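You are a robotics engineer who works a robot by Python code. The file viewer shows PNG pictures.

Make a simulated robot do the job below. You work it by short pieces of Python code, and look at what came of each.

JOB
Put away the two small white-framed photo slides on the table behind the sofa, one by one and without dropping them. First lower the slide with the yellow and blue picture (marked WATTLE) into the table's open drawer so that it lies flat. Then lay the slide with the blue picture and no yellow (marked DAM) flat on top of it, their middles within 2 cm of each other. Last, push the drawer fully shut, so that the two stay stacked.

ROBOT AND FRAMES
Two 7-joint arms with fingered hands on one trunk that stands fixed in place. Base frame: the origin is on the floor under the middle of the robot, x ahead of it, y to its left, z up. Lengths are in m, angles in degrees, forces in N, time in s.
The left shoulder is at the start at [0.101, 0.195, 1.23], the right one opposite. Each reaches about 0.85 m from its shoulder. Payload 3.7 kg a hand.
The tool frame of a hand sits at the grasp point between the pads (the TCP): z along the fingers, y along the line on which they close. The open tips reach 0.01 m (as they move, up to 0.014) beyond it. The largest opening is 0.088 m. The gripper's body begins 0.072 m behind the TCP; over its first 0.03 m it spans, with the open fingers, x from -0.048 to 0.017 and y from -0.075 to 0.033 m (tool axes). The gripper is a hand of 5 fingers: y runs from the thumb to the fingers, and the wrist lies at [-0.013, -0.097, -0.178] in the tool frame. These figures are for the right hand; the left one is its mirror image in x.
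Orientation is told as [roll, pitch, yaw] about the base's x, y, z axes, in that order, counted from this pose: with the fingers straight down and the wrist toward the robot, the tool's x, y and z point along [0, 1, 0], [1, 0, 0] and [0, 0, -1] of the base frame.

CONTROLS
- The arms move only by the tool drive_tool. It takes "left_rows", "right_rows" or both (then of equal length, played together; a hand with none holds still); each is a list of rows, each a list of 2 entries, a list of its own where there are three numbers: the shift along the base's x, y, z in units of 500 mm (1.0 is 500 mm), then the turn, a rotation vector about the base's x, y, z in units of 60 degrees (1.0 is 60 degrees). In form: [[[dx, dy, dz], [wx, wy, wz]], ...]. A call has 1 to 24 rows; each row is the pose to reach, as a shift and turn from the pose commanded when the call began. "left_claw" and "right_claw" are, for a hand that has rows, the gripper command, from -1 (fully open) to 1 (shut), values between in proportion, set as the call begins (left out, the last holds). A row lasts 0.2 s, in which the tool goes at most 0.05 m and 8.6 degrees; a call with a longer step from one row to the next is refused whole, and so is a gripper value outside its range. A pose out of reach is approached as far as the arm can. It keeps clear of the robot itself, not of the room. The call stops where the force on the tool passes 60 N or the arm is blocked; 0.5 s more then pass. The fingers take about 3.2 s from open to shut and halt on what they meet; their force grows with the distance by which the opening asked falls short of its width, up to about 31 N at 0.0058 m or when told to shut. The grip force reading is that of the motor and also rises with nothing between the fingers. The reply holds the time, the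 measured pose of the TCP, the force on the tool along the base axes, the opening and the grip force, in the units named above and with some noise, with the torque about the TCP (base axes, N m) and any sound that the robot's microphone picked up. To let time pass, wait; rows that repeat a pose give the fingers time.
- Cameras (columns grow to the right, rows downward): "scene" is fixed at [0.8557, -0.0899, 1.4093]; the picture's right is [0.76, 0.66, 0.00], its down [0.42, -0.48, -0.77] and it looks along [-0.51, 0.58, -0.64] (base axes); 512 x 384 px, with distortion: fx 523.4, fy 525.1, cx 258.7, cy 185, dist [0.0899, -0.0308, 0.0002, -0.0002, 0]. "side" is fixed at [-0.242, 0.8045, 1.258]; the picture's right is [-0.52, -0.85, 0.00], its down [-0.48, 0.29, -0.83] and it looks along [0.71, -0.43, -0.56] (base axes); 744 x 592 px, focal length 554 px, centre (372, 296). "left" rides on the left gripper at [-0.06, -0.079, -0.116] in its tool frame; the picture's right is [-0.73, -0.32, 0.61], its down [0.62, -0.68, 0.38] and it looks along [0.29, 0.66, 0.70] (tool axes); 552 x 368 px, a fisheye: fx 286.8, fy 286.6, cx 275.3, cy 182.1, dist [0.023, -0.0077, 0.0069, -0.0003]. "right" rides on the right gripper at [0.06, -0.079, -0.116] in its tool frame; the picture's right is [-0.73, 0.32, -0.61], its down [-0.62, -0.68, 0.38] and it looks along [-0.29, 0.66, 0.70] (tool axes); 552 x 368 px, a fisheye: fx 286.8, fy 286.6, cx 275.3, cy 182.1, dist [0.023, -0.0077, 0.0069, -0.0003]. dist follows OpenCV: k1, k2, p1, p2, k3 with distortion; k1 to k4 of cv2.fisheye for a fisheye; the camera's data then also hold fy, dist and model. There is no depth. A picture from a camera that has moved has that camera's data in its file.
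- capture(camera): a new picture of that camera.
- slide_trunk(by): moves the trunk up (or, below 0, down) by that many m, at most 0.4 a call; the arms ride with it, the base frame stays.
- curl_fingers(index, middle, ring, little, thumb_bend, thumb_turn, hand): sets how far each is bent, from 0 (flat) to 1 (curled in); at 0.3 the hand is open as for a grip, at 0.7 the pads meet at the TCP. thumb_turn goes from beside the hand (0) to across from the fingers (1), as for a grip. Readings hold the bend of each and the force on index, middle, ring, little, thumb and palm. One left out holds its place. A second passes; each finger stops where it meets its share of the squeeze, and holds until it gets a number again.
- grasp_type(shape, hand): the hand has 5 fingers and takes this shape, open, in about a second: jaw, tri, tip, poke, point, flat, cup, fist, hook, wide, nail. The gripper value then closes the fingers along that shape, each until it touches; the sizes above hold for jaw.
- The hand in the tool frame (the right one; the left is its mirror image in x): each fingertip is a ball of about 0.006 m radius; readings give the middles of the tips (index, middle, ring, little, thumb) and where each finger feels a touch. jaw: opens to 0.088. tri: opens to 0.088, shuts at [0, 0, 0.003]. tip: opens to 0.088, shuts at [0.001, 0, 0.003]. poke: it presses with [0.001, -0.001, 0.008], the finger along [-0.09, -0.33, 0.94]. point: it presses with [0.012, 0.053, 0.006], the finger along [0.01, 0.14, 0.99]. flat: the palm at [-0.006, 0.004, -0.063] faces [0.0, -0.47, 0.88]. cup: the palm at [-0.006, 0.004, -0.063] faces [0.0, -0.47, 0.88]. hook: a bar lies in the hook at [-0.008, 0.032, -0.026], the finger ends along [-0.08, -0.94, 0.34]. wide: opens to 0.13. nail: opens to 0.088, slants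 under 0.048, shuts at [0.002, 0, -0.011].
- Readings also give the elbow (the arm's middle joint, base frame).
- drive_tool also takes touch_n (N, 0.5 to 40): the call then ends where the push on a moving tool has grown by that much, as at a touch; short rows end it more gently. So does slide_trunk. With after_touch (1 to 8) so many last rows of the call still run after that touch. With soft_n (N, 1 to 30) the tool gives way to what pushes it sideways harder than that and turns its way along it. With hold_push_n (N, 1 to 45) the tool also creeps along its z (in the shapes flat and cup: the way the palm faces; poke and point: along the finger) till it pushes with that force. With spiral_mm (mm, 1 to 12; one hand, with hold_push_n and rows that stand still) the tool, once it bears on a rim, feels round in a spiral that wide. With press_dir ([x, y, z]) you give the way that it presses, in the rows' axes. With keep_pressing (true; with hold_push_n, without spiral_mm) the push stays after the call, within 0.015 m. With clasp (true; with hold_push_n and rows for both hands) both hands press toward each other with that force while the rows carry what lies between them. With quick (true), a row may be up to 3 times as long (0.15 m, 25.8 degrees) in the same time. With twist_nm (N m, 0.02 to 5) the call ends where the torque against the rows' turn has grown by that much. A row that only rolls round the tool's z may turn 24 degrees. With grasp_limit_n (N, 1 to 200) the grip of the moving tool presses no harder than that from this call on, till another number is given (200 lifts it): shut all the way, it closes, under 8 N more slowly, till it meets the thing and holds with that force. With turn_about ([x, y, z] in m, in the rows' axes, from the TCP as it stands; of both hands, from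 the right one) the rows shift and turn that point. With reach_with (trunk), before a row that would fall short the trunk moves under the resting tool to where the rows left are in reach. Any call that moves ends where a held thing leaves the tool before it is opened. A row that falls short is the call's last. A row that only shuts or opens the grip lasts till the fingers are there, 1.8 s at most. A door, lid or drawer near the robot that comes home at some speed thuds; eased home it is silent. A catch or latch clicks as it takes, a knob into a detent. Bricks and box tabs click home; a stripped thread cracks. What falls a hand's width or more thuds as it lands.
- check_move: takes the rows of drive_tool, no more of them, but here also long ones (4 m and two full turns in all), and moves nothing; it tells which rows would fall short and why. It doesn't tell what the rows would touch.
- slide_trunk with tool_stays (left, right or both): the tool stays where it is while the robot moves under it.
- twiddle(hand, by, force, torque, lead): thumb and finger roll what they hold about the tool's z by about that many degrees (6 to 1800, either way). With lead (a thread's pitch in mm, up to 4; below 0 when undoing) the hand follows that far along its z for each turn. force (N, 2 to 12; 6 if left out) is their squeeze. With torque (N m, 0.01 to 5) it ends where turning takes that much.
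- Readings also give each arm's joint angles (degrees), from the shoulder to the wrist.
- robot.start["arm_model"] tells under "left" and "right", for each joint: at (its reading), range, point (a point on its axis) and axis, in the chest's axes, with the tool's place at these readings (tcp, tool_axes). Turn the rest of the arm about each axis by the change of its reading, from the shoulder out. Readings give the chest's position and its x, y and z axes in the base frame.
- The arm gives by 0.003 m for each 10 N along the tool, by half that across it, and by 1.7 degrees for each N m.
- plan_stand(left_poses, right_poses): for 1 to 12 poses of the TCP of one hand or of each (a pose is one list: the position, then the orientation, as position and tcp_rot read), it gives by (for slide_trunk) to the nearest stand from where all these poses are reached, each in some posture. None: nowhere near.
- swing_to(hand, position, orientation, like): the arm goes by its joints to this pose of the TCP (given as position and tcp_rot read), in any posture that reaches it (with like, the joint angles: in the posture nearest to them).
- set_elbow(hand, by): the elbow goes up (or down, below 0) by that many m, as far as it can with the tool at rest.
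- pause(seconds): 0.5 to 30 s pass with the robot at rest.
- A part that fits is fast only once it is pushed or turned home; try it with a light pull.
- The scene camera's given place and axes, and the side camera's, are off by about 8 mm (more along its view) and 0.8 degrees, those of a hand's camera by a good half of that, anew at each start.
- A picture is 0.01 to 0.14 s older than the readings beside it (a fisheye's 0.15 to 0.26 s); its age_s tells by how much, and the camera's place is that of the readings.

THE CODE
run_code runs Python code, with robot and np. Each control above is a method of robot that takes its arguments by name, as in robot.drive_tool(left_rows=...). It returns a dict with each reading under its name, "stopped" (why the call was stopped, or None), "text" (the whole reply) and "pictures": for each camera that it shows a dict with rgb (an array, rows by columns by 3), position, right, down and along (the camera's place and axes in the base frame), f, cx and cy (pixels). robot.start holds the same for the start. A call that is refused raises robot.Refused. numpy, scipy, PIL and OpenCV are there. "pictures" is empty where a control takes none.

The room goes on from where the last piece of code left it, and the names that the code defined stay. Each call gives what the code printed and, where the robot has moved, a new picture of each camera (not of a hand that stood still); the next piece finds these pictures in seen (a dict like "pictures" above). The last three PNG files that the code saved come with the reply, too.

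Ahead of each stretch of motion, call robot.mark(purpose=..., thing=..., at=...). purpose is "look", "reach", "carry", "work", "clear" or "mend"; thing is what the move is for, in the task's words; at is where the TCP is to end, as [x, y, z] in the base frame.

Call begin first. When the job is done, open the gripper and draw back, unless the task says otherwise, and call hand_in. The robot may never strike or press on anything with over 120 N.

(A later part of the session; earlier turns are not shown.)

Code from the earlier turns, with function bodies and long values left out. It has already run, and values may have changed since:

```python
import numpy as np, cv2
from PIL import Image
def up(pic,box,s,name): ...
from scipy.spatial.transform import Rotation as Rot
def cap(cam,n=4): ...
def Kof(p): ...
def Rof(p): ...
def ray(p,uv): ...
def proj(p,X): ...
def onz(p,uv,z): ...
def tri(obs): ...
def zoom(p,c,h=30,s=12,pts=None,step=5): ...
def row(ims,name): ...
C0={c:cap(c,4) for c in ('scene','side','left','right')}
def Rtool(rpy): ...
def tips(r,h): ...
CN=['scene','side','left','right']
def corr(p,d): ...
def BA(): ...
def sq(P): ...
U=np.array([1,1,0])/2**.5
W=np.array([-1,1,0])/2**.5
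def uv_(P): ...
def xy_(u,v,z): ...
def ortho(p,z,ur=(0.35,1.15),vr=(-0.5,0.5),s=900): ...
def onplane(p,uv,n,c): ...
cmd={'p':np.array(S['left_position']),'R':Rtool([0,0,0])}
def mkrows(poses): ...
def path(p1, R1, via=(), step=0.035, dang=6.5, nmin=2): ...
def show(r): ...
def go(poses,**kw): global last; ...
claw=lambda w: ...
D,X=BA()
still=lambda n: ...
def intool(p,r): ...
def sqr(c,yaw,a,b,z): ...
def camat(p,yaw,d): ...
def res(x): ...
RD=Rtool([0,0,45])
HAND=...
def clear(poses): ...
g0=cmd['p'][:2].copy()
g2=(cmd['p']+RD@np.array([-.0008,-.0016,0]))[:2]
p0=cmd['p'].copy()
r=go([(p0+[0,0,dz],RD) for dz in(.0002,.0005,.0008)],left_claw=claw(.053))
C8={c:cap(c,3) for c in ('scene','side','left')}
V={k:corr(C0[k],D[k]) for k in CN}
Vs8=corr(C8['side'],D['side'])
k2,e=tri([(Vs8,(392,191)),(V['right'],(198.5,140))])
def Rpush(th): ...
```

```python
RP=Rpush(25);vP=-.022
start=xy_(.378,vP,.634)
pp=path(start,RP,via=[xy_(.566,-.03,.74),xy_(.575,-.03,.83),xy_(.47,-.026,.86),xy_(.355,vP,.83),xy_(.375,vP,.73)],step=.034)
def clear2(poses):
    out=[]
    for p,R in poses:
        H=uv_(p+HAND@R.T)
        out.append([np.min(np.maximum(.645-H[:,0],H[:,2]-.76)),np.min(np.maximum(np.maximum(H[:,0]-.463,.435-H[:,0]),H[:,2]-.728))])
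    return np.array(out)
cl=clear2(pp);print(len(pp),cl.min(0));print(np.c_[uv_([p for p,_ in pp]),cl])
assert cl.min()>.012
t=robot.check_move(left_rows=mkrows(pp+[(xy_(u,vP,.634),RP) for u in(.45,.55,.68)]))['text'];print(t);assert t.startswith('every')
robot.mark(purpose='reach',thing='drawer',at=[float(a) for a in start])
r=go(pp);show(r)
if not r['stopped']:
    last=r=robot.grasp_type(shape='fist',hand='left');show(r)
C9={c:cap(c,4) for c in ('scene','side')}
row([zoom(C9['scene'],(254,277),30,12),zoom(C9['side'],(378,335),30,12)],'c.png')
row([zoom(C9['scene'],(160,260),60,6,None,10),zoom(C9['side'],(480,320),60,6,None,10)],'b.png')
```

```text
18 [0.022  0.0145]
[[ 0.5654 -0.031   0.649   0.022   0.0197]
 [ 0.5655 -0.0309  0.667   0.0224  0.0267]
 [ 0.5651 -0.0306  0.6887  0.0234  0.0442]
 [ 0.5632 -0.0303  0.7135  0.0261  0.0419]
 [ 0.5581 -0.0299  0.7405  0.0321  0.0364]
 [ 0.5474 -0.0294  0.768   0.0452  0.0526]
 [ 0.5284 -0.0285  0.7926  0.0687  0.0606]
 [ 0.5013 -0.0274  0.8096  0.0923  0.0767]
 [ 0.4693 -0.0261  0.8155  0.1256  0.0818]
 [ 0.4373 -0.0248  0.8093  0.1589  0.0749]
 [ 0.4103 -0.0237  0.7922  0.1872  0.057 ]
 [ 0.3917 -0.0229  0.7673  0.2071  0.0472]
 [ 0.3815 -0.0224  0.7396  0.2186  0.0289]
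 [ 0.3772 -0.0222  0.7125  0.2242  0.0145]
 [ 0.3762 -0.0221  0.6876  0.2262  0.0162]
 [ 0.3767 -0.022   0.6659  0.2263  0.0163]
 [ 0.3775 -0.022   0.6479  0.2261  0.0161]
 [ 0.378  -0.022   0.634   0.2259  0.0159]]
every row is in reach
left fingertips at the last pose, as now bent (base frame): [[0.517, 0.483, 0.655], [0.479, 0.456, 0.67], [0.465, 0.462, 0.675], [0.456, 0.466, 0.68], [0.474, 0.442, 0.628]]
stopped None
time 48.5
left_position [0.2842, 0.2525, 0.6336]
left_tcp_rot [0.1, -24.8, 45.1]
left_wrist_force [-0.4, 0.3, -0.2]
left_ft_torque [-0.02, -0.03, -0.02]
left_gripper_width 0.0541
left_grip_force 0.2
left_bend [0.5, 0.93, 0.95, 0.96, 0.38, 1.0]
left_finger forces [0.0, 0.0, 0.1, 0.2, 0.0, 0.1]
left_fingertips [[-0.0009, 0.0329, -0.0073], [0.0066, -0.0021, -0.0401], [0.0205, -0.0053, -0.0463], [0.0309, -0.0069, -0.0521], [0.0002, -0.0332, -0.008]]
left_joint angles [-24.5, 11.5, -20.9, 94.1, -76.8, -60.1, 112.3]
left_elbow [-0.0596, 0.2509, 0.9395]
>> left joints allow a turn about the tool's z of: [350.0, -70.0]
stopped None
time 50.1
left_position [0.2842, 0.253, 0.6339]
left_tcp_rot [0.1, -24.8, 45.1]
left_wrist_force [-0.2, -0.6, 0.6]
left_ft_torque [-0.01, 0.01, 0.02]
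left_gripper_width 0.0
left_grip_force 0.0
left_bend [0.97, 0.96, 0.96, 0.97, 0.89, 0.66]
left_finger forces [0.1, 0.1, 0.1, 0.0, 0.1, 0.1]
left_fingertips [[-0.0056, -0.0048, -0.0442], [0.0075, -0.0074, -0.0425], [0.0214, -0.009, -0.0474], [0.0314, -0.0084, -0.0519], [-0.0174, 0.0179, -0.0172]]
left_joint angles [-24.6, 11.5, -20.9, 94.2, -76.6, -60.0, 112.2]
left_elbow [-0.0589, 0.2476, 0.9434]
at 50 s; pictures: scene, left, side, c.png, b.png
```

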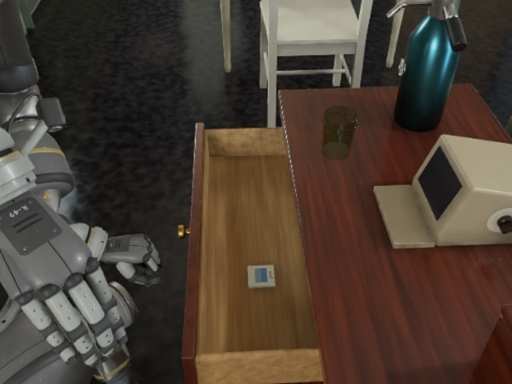

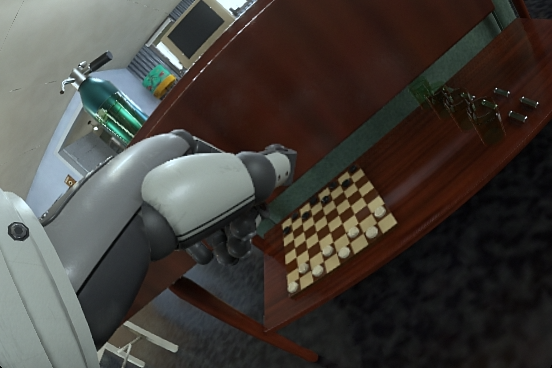

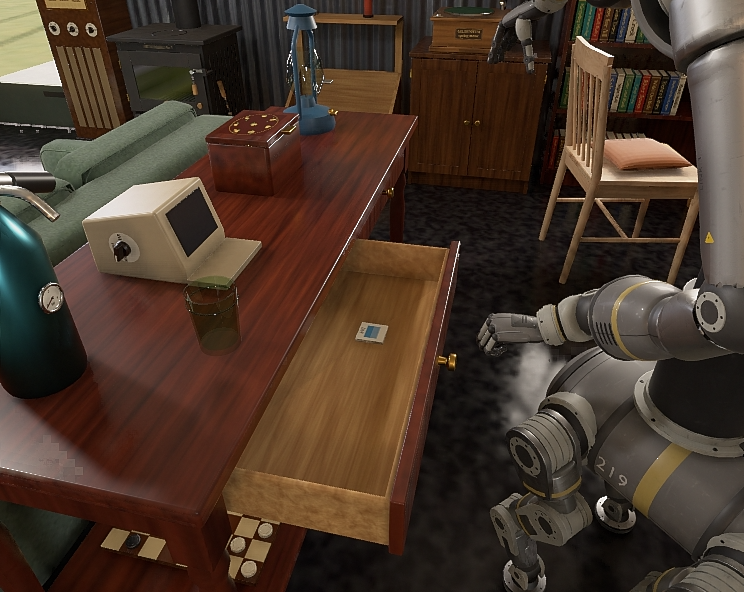

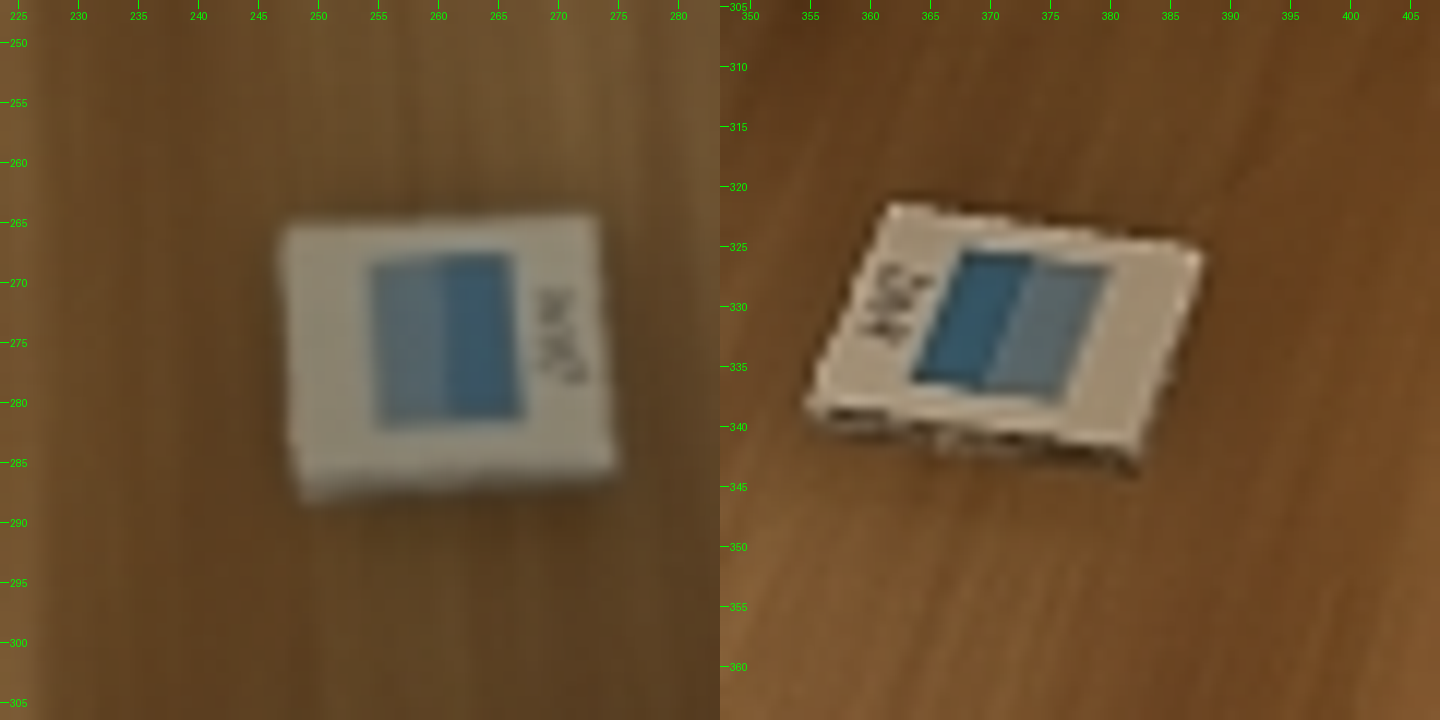

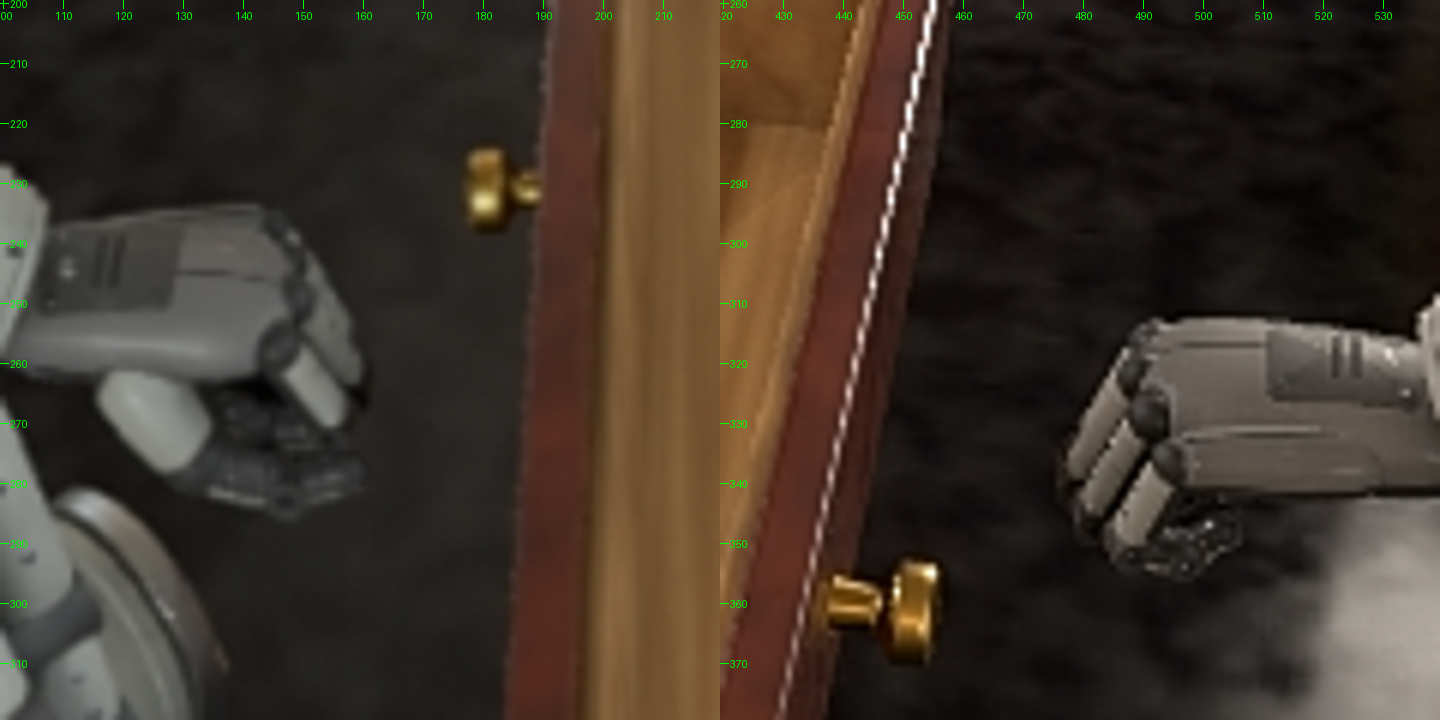

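```python
robot.mark(purpose='work',thing='drawer',at=[float(a) for a in xy_(.655,vP,.636)])
steps=[.008,.013,.012,.009,.006,.005,.005,.005,.006,.008,.009,.010,.010,.010,.009,.008,.006,.004]
us=.378+np.cumsum(steps);print(us[-1])
r=go([(xy_(u,vP,.634+.002*min(1,(i+1)/3)),RP) for i,u in enumerate(us)]);show(r)
C10={c:cap(c,4) for c in ('scene','side')}
row([zoom(C10['scene'],(295,275),30,12),zoom(C10['side'],(332,328),30,12)],'c.png')
row([zoom(C10['scene'],(225,255),60,6,None,10),zoom(C10['side'],(410,320),60,6,None,10)],'b.png')
```

```text
0.521
stopped None
time 54.1
left_position [0.3827, 0.35, 0.6374]
left_tcp_rot [0.1, -24.9, 44.8]
left_wrist_force [-4.1, -2.7, 0.4]
left_ft_torque [0.07, -0.09, -0.06]
left_gripper_width 0.0
left_grip_force 0.0
left_bend [1.0, 1.0, 1.0, 1.0, 0.86, 0.85]
left_finger forces [0.0, 0.1, 0.0, 0.0, 5.7, 0.1]
left_fingertips [[-0.005, -0.0044, -0.0486], [0.0084, -0.0061, -0.0483], [0.0213, -0.0085, -0.0521], [0.0315, -0.0077, -0.0563], [-0.016, 0.0152, -0.0163]]
left_joint angles [-12.7, 19.2, -13.2, 88.4, -61.2, -51.1, 104.0]
left_elbow [0.0079, 0.2986, 0.9258]
>> left_touch: [-, -, -, -, [-0.013, 0.0197, -0.0099]]
>> left joints allow a turn about the tool's z of: [150.0, -270.0]
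at 54 s; pictures: scene, left, side, c.png, b.png
```

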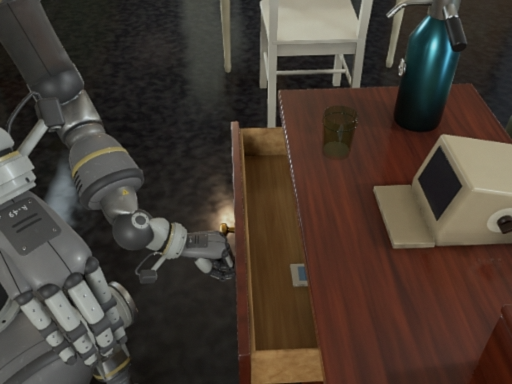

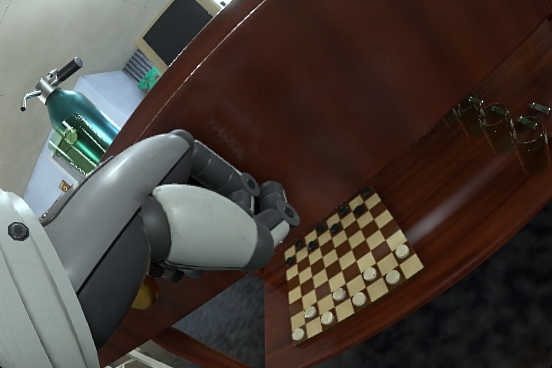

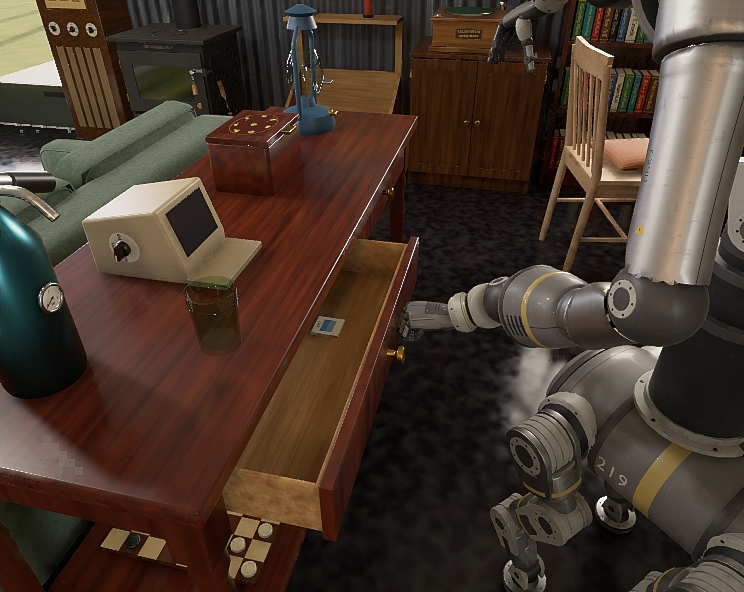

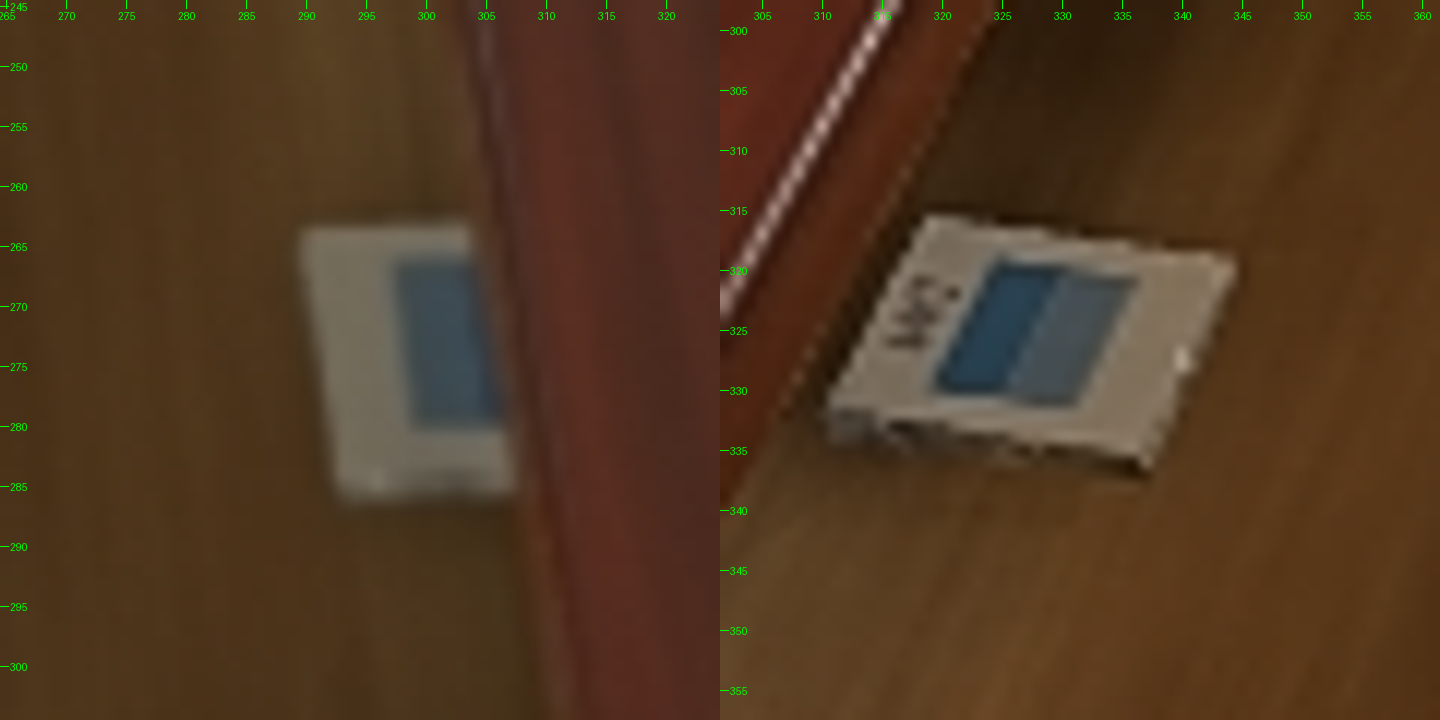

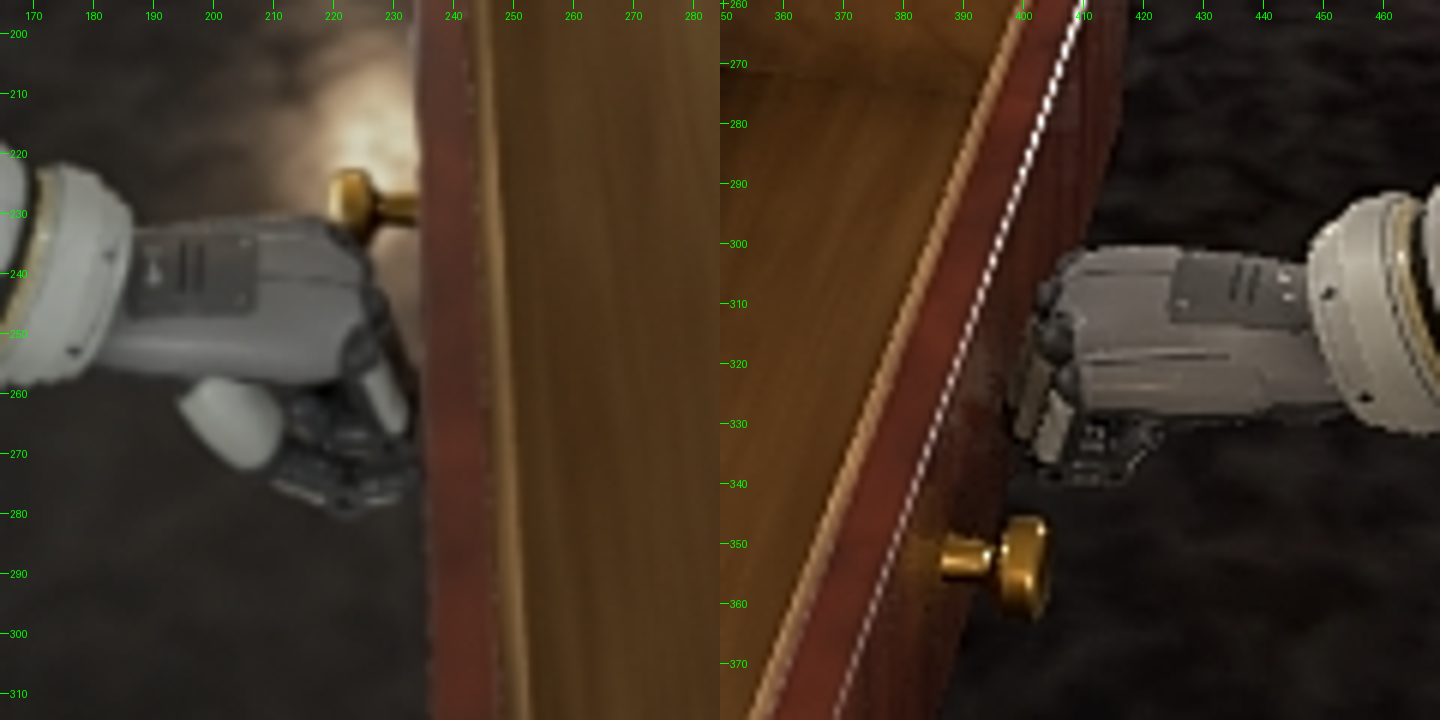

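```python
Vd=corr(C10['side'],D['side']);Vc=corr(C10['scene'],D['scene'])
for v in(-.035,-.025,-.015): print('hand top',uv_(onplane(Vd,(415,300.5),W,v)))
for v in(.01,.02): print('hand top sc',uv_(onplane(Vc,(213,230),W,v)))
print('screw',uv_(tri([(Vd,(426.5,309.8)),(Vc,(205.5,235))])[0]))
for u in(.643,.645,.648): print('underside',uv_(onplane(Vd,(317,312.5),U,u)),uv_(onplane(Vd,(308,314),U,u+.003)))
print('knob',uv_(tri([(Vd,(400,354)),(Vc,(223,229))])[0]),uv_(last['left_position']))
```

```text
hand top [ 0.5025 -0.035   0.7179]
hand top [ 0.5012 -0.025   0.725 ]
hand top [ 0.4999 -0.015   0.732 ]
hand top sc [0.4921 0.01   0.7273]
hand top sc [0.4915 0.02   0.7171]
screw [ 0.4783 -0.0009  0.7264]
underside [0.643  0.0705 0.7442] [0.646  0.1024 0.7636]
underside [0.645  0.065  0.7399] [0.648  0.0972 0.7596]
underside [0.648  0.0567 0.7334] [0.651  0.0894 0.7535]
knob [0.5089 0.0612 0.6768] [ 0.5181 -0.0231  0.6374]
at 54 s; pictures: none, as the robot has not moved
```

```python
steps=[.003]+[.010]*12+[.004]+[.0028]*10
us=.521+np.cumsum(steps);print(us[-1],len(us))
r=go([(xy_(u,vP,.636-.004*min(1,(i+1)/10)),RP) for i,u in enumerate(us)],touch_n=10);show(r)
print(uv_(r['left_position']),uv_(r['left_wrist_force']))
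C11={c:cap(c,4) for c in ('scene','side','left')}
up(C11['side'],(150,150,480,592),3,'b.png');up(C11['left'],(100,0,552,300),3,'c.png')
```

```text
0.6759999999999999 24
stopped stopped in row 23 (left hand): the force on the tool changed by as much as was asked; the commanded pose now lies on the row's line, as far along as the tool got
time 61.7
left_position [0.4839, 0.4522, 0.6316]
left_tcp_rot [0.2, -25.1, 44.5]
left_wrist_force [-4.5, -4.0, 0.8]
left_ft_torque [0.04, -0.1, -0.05]
left_gripper_width 0.0
left_grip_force 0.0
left_bend [1.0, 1.0, 1.0, 1.0, 0.86, 0.85]
left_finger forces [0.0, 0.0, 0.0, 0.0, 6.0, 0.1]
left_fingertips [[-0.005, -0.0044, -0.0486], [0.0084, -0.0061, -0.0483], [0.0213, -0.0085, -0.0521], [0.0315, -0.0077, -0.0563], [-0.0165, 0.0149, -0.017]]
left_joint angles [5.0, 25.3, -10.8, 68.0, -53.2, -38.8, 102.7]
left_elbow [0.1051, 0.3335, 0.9262]
>> left_touch: [-, -, -, -, [-0.012, 0.0204, -0.0101]]
>> left joints allow a turn about the tool's z of: [340.0, -240.0]
>> stopped in row 23 (left hand): the force on the tool changed by as much as was asked; the commanded pose now lies on the row's line, as far along as the tool got
[ 0.6619 -0.0224  0.6316] [-6.0104  0.3536  0.8   ]
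at 62 s; pictures: scene, left, side, b.png, c.png
```

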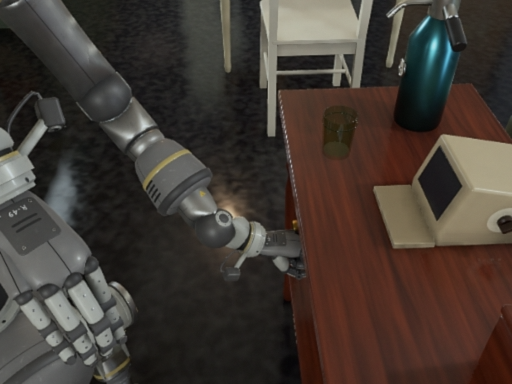

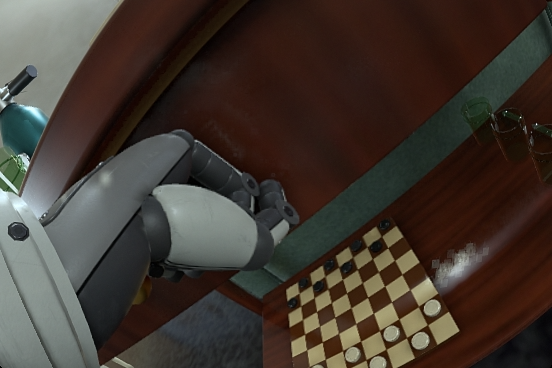

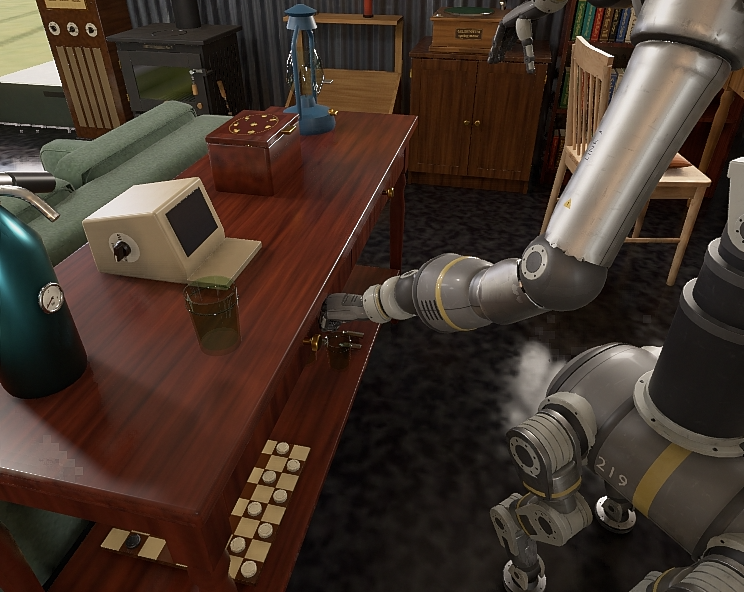

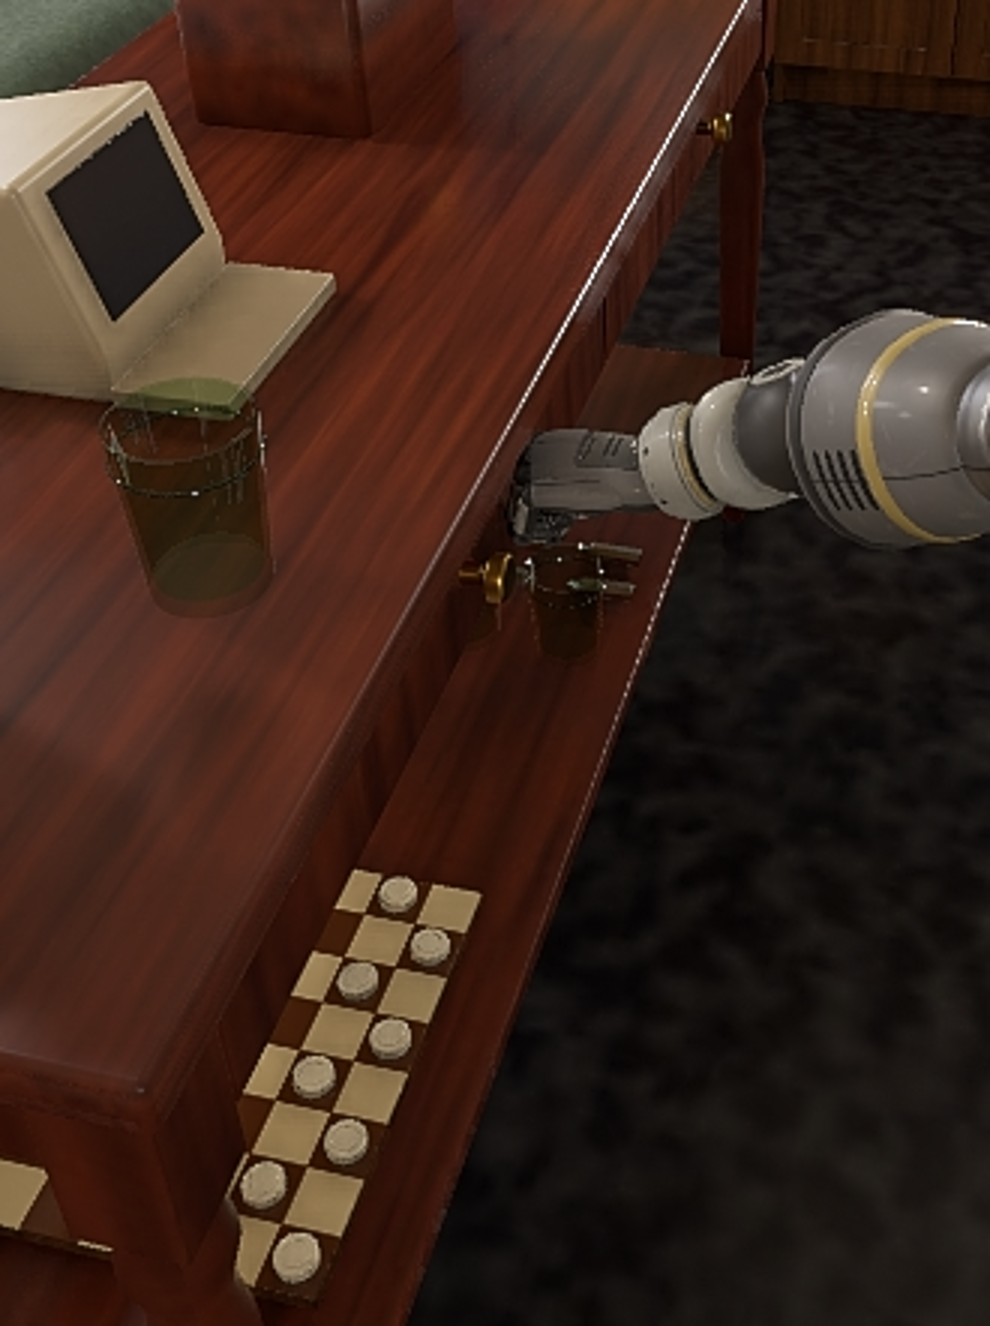

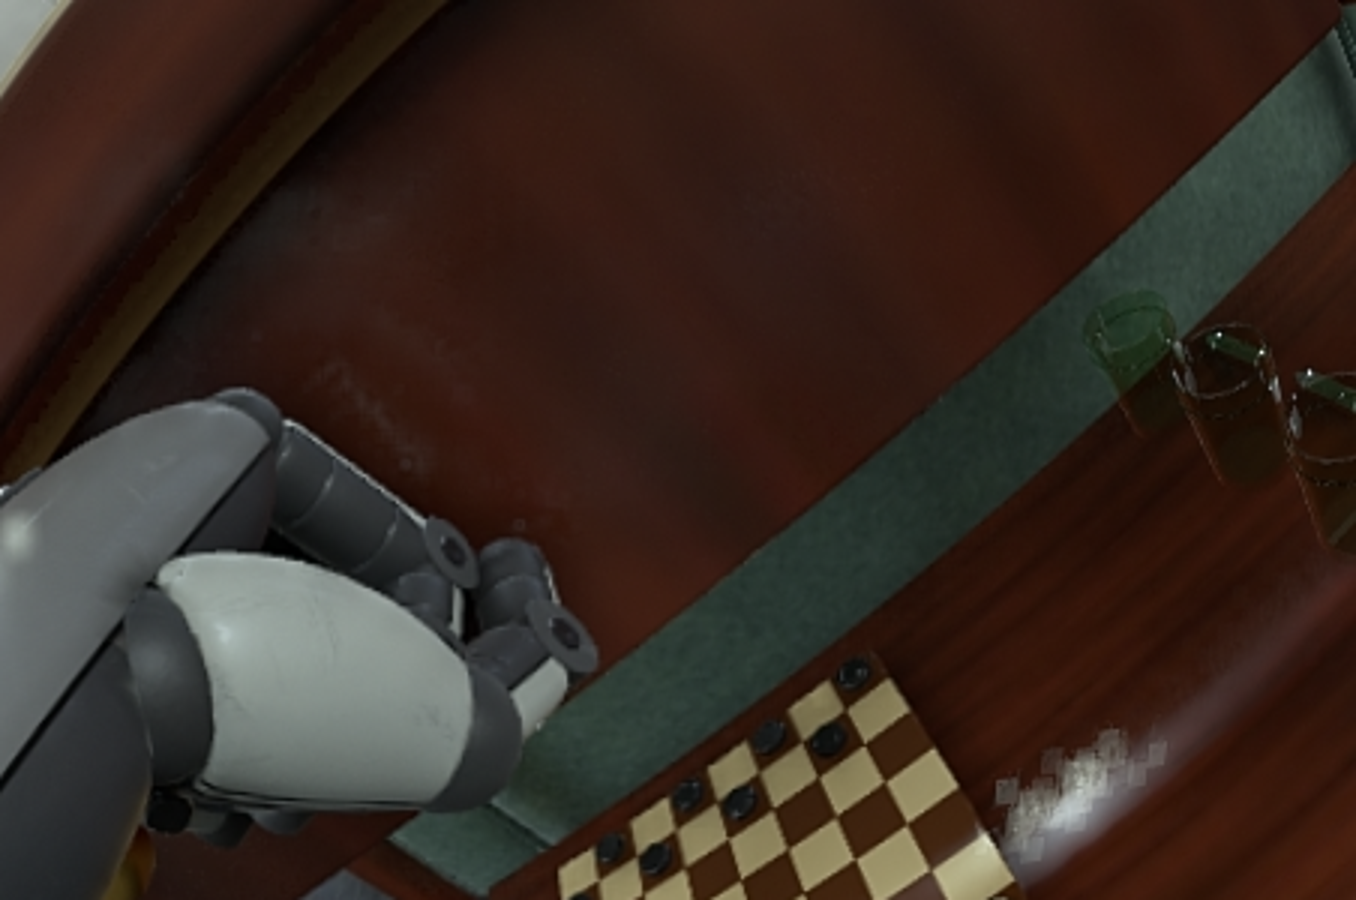

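```python
Vd=corr(C11['side'],D['side'])
def bright(p,g=.55):
    q=dict(p);q['rgb']=(255*(p['rgb']/255.)**g).astype(np.uint8);return q
ln=proj(Vd,[xy_(.652,v,.677) for v in(.061,-.56)])
row([zoom(bright(Vd),(315,343),25,12,ln),zoom(bright(Vd),(390,192),25,12,ln),zoom(bright(Vd),(355,258),25,12)],'a.png')
print(uv_(onz(Vd,[(315.5,342.5),(390.3,192)],.677)))
row([zoom(bright(Vd),(228,505),45,8),zoom(bright(C11['scene']),(305,338),45,8)],'b.png')
rr=cap('right',4);up(bright(rr),(0,90,260,200),6,'c.png')
```

```text
[[ 0.6511  0.0648  0.677 ]
 [ 0.6504 -0.5578  0.677 ]]
at 62 s; pictures: a.png, b.png, c.png
```

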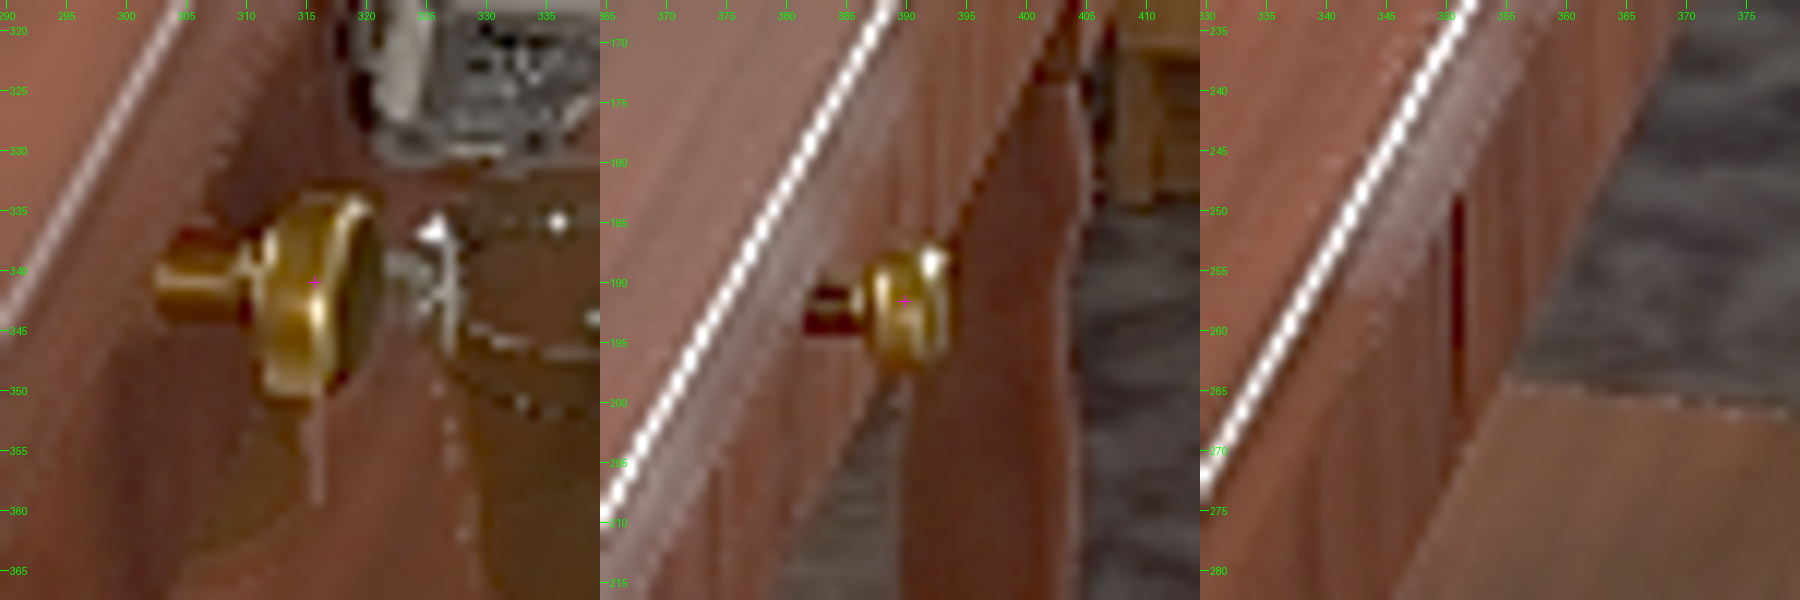

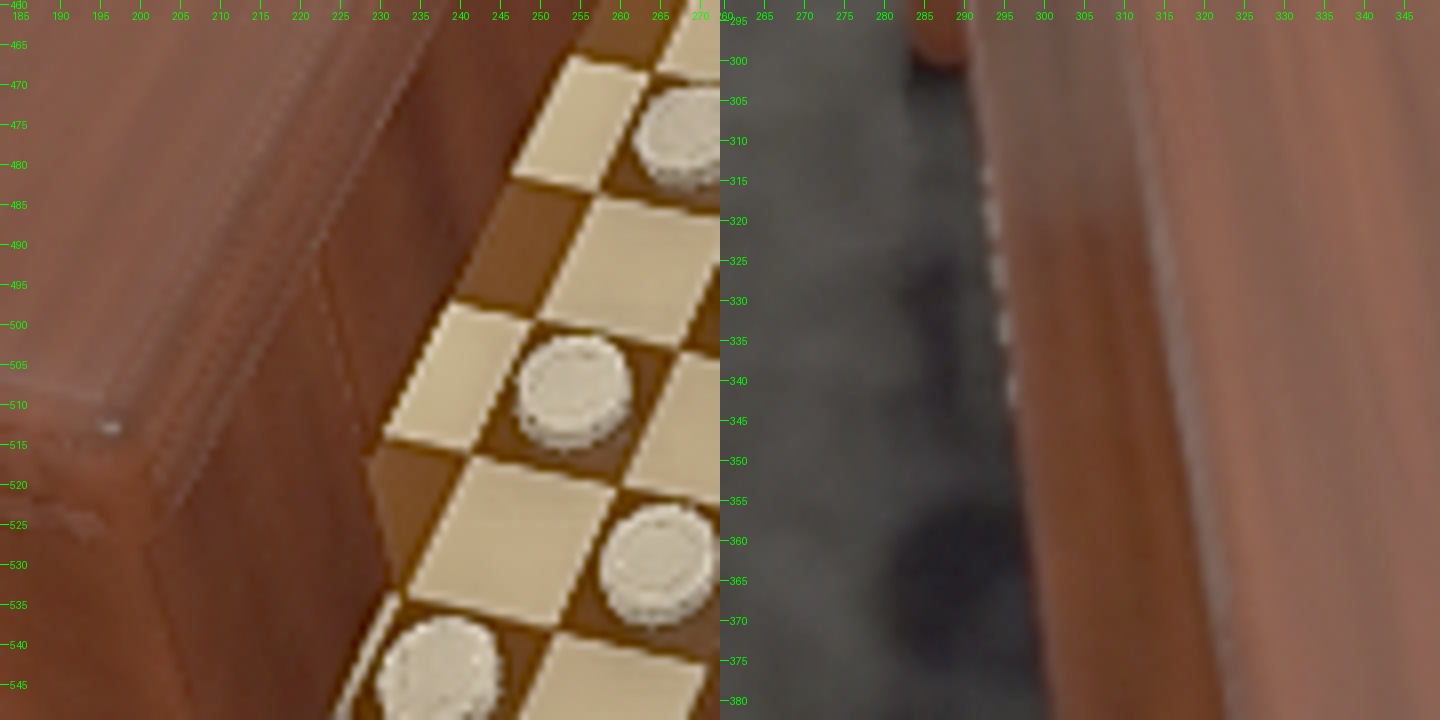

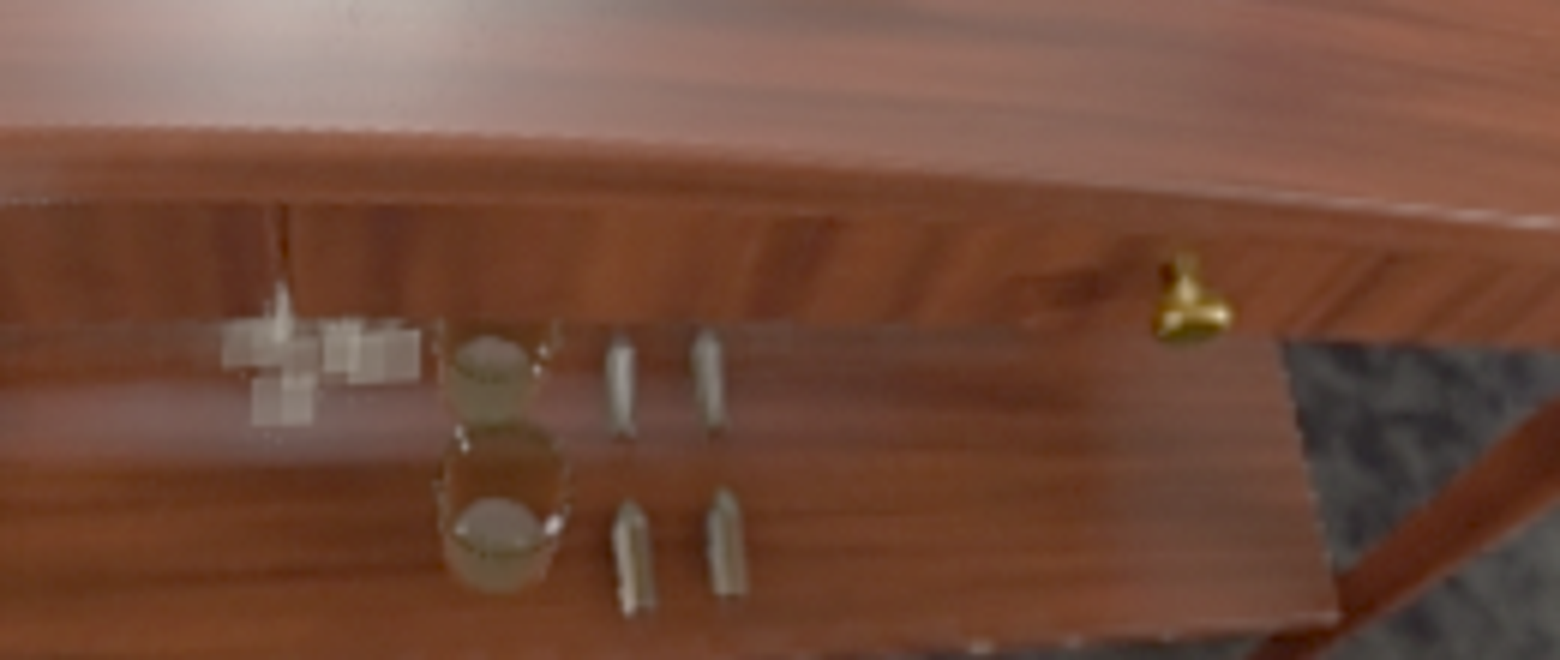

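```python
end=xy_(.49,vP,.70)
robot.mark(purpose='clear',thing='drawer',at=[float(a) for a in end])
pp=path(end,RP,via=[xy_(.57,vP,.630),xy_(.52,vP,.645)],step=.032)
t=robot.check_move(left_rows=mkrows(pp))['text'];assert t.startswith('every')
r=go(pp)
last=r=robot.grasp_type(shape='jaw',hand='left');show(r)
C12={c:cap(c,4) for c in ('scene','side')}
Vd=corr(C12['side'],D['side'])
row([zoom(bright(Vd),(315,343),25,12,ln),zoom(bright(Vd),(390,192),25,12,ln),zoom(bright(Vd),(355,258),25,12)],'a.png')
row([Image.fromarray(np.clip(3*np.abs(C12[c]['rgb'].astype(int)-C0[c]['rgb']),0,255).astype(np.uint8)) for c in('scene','side')],'b.png')
```

```text
stopped None
time 64.5
left_position [0.3632, 0.3317, 0.7004]
left_tcp_rot [0.0, -25.0, 45.0]
left_wrist_force [0.1, 0.1, -0.2]
left_ft_torque [-0.02, 0.0, 0.01]
left_gripper_width 0.0799
left_grip_force 0.0
left_bend [0.33, 0.32, 0.37, 0.41, 0.34, 0.97]
left_finger forces [0.0, 0.0, 0.0, 0.0, 0.0, 0.0]
left_fingertips [[-0.0052, 0.047, 0.0028], [0.0091, 0.0471, 0.0036], [0.0228, 0.0422, 0.0017], [0.0351, 0.0407, -0.013], [-0.0015, -0.0478, 0.0014]]
left_joint angles [-20.5, 20.0, -11.9, 105.9, -56.6, -57.5, 94.4]
left_elbow [-0.031, 0.306, 0.9444]
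at 65 s; pictures: scene, left, side, a.png, b.png
```

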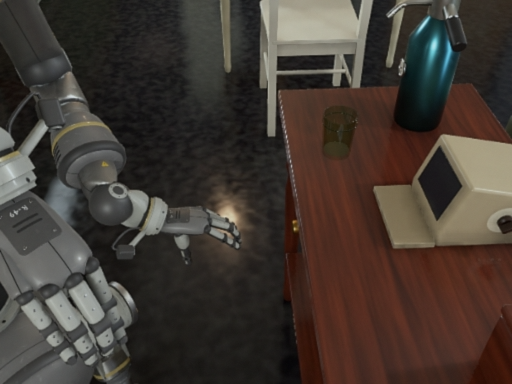

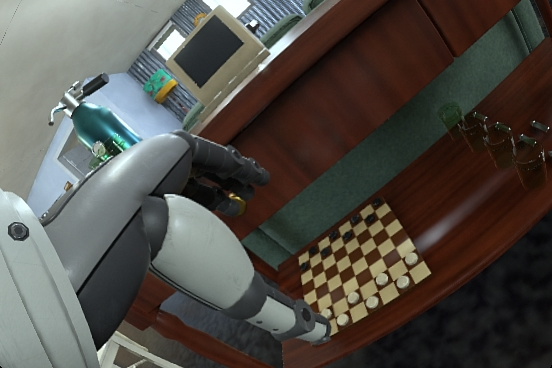

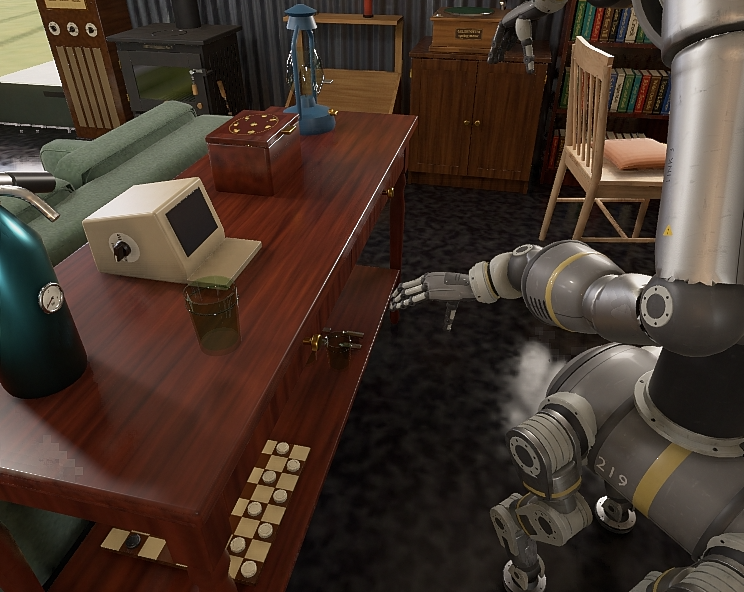

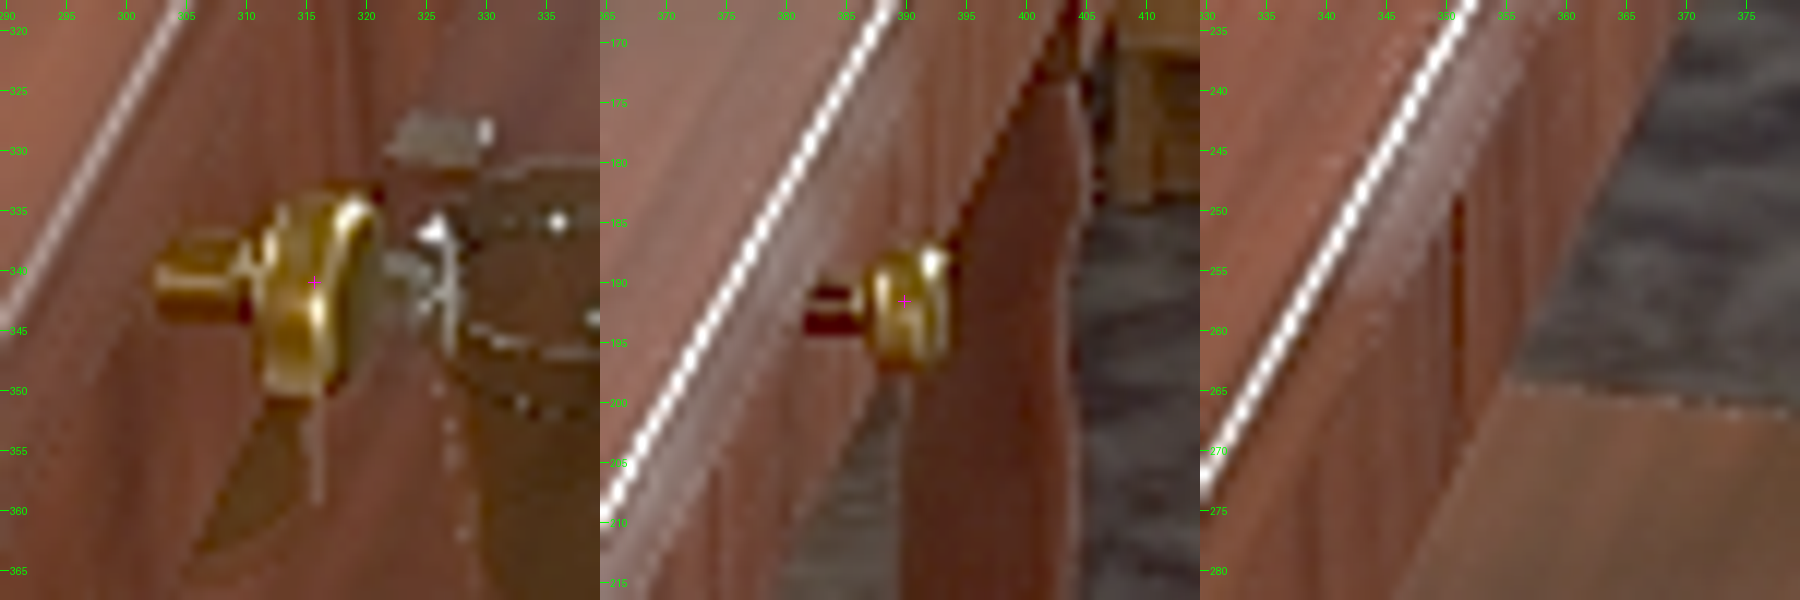

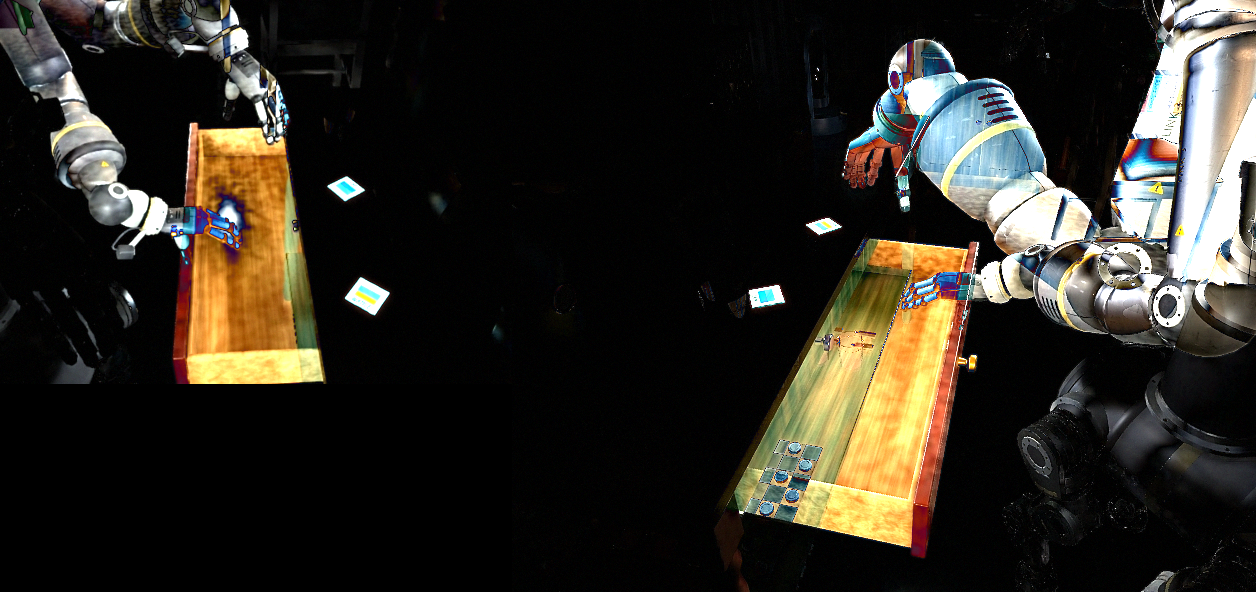

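Request:
hand_in()

```text
Handed in.
```

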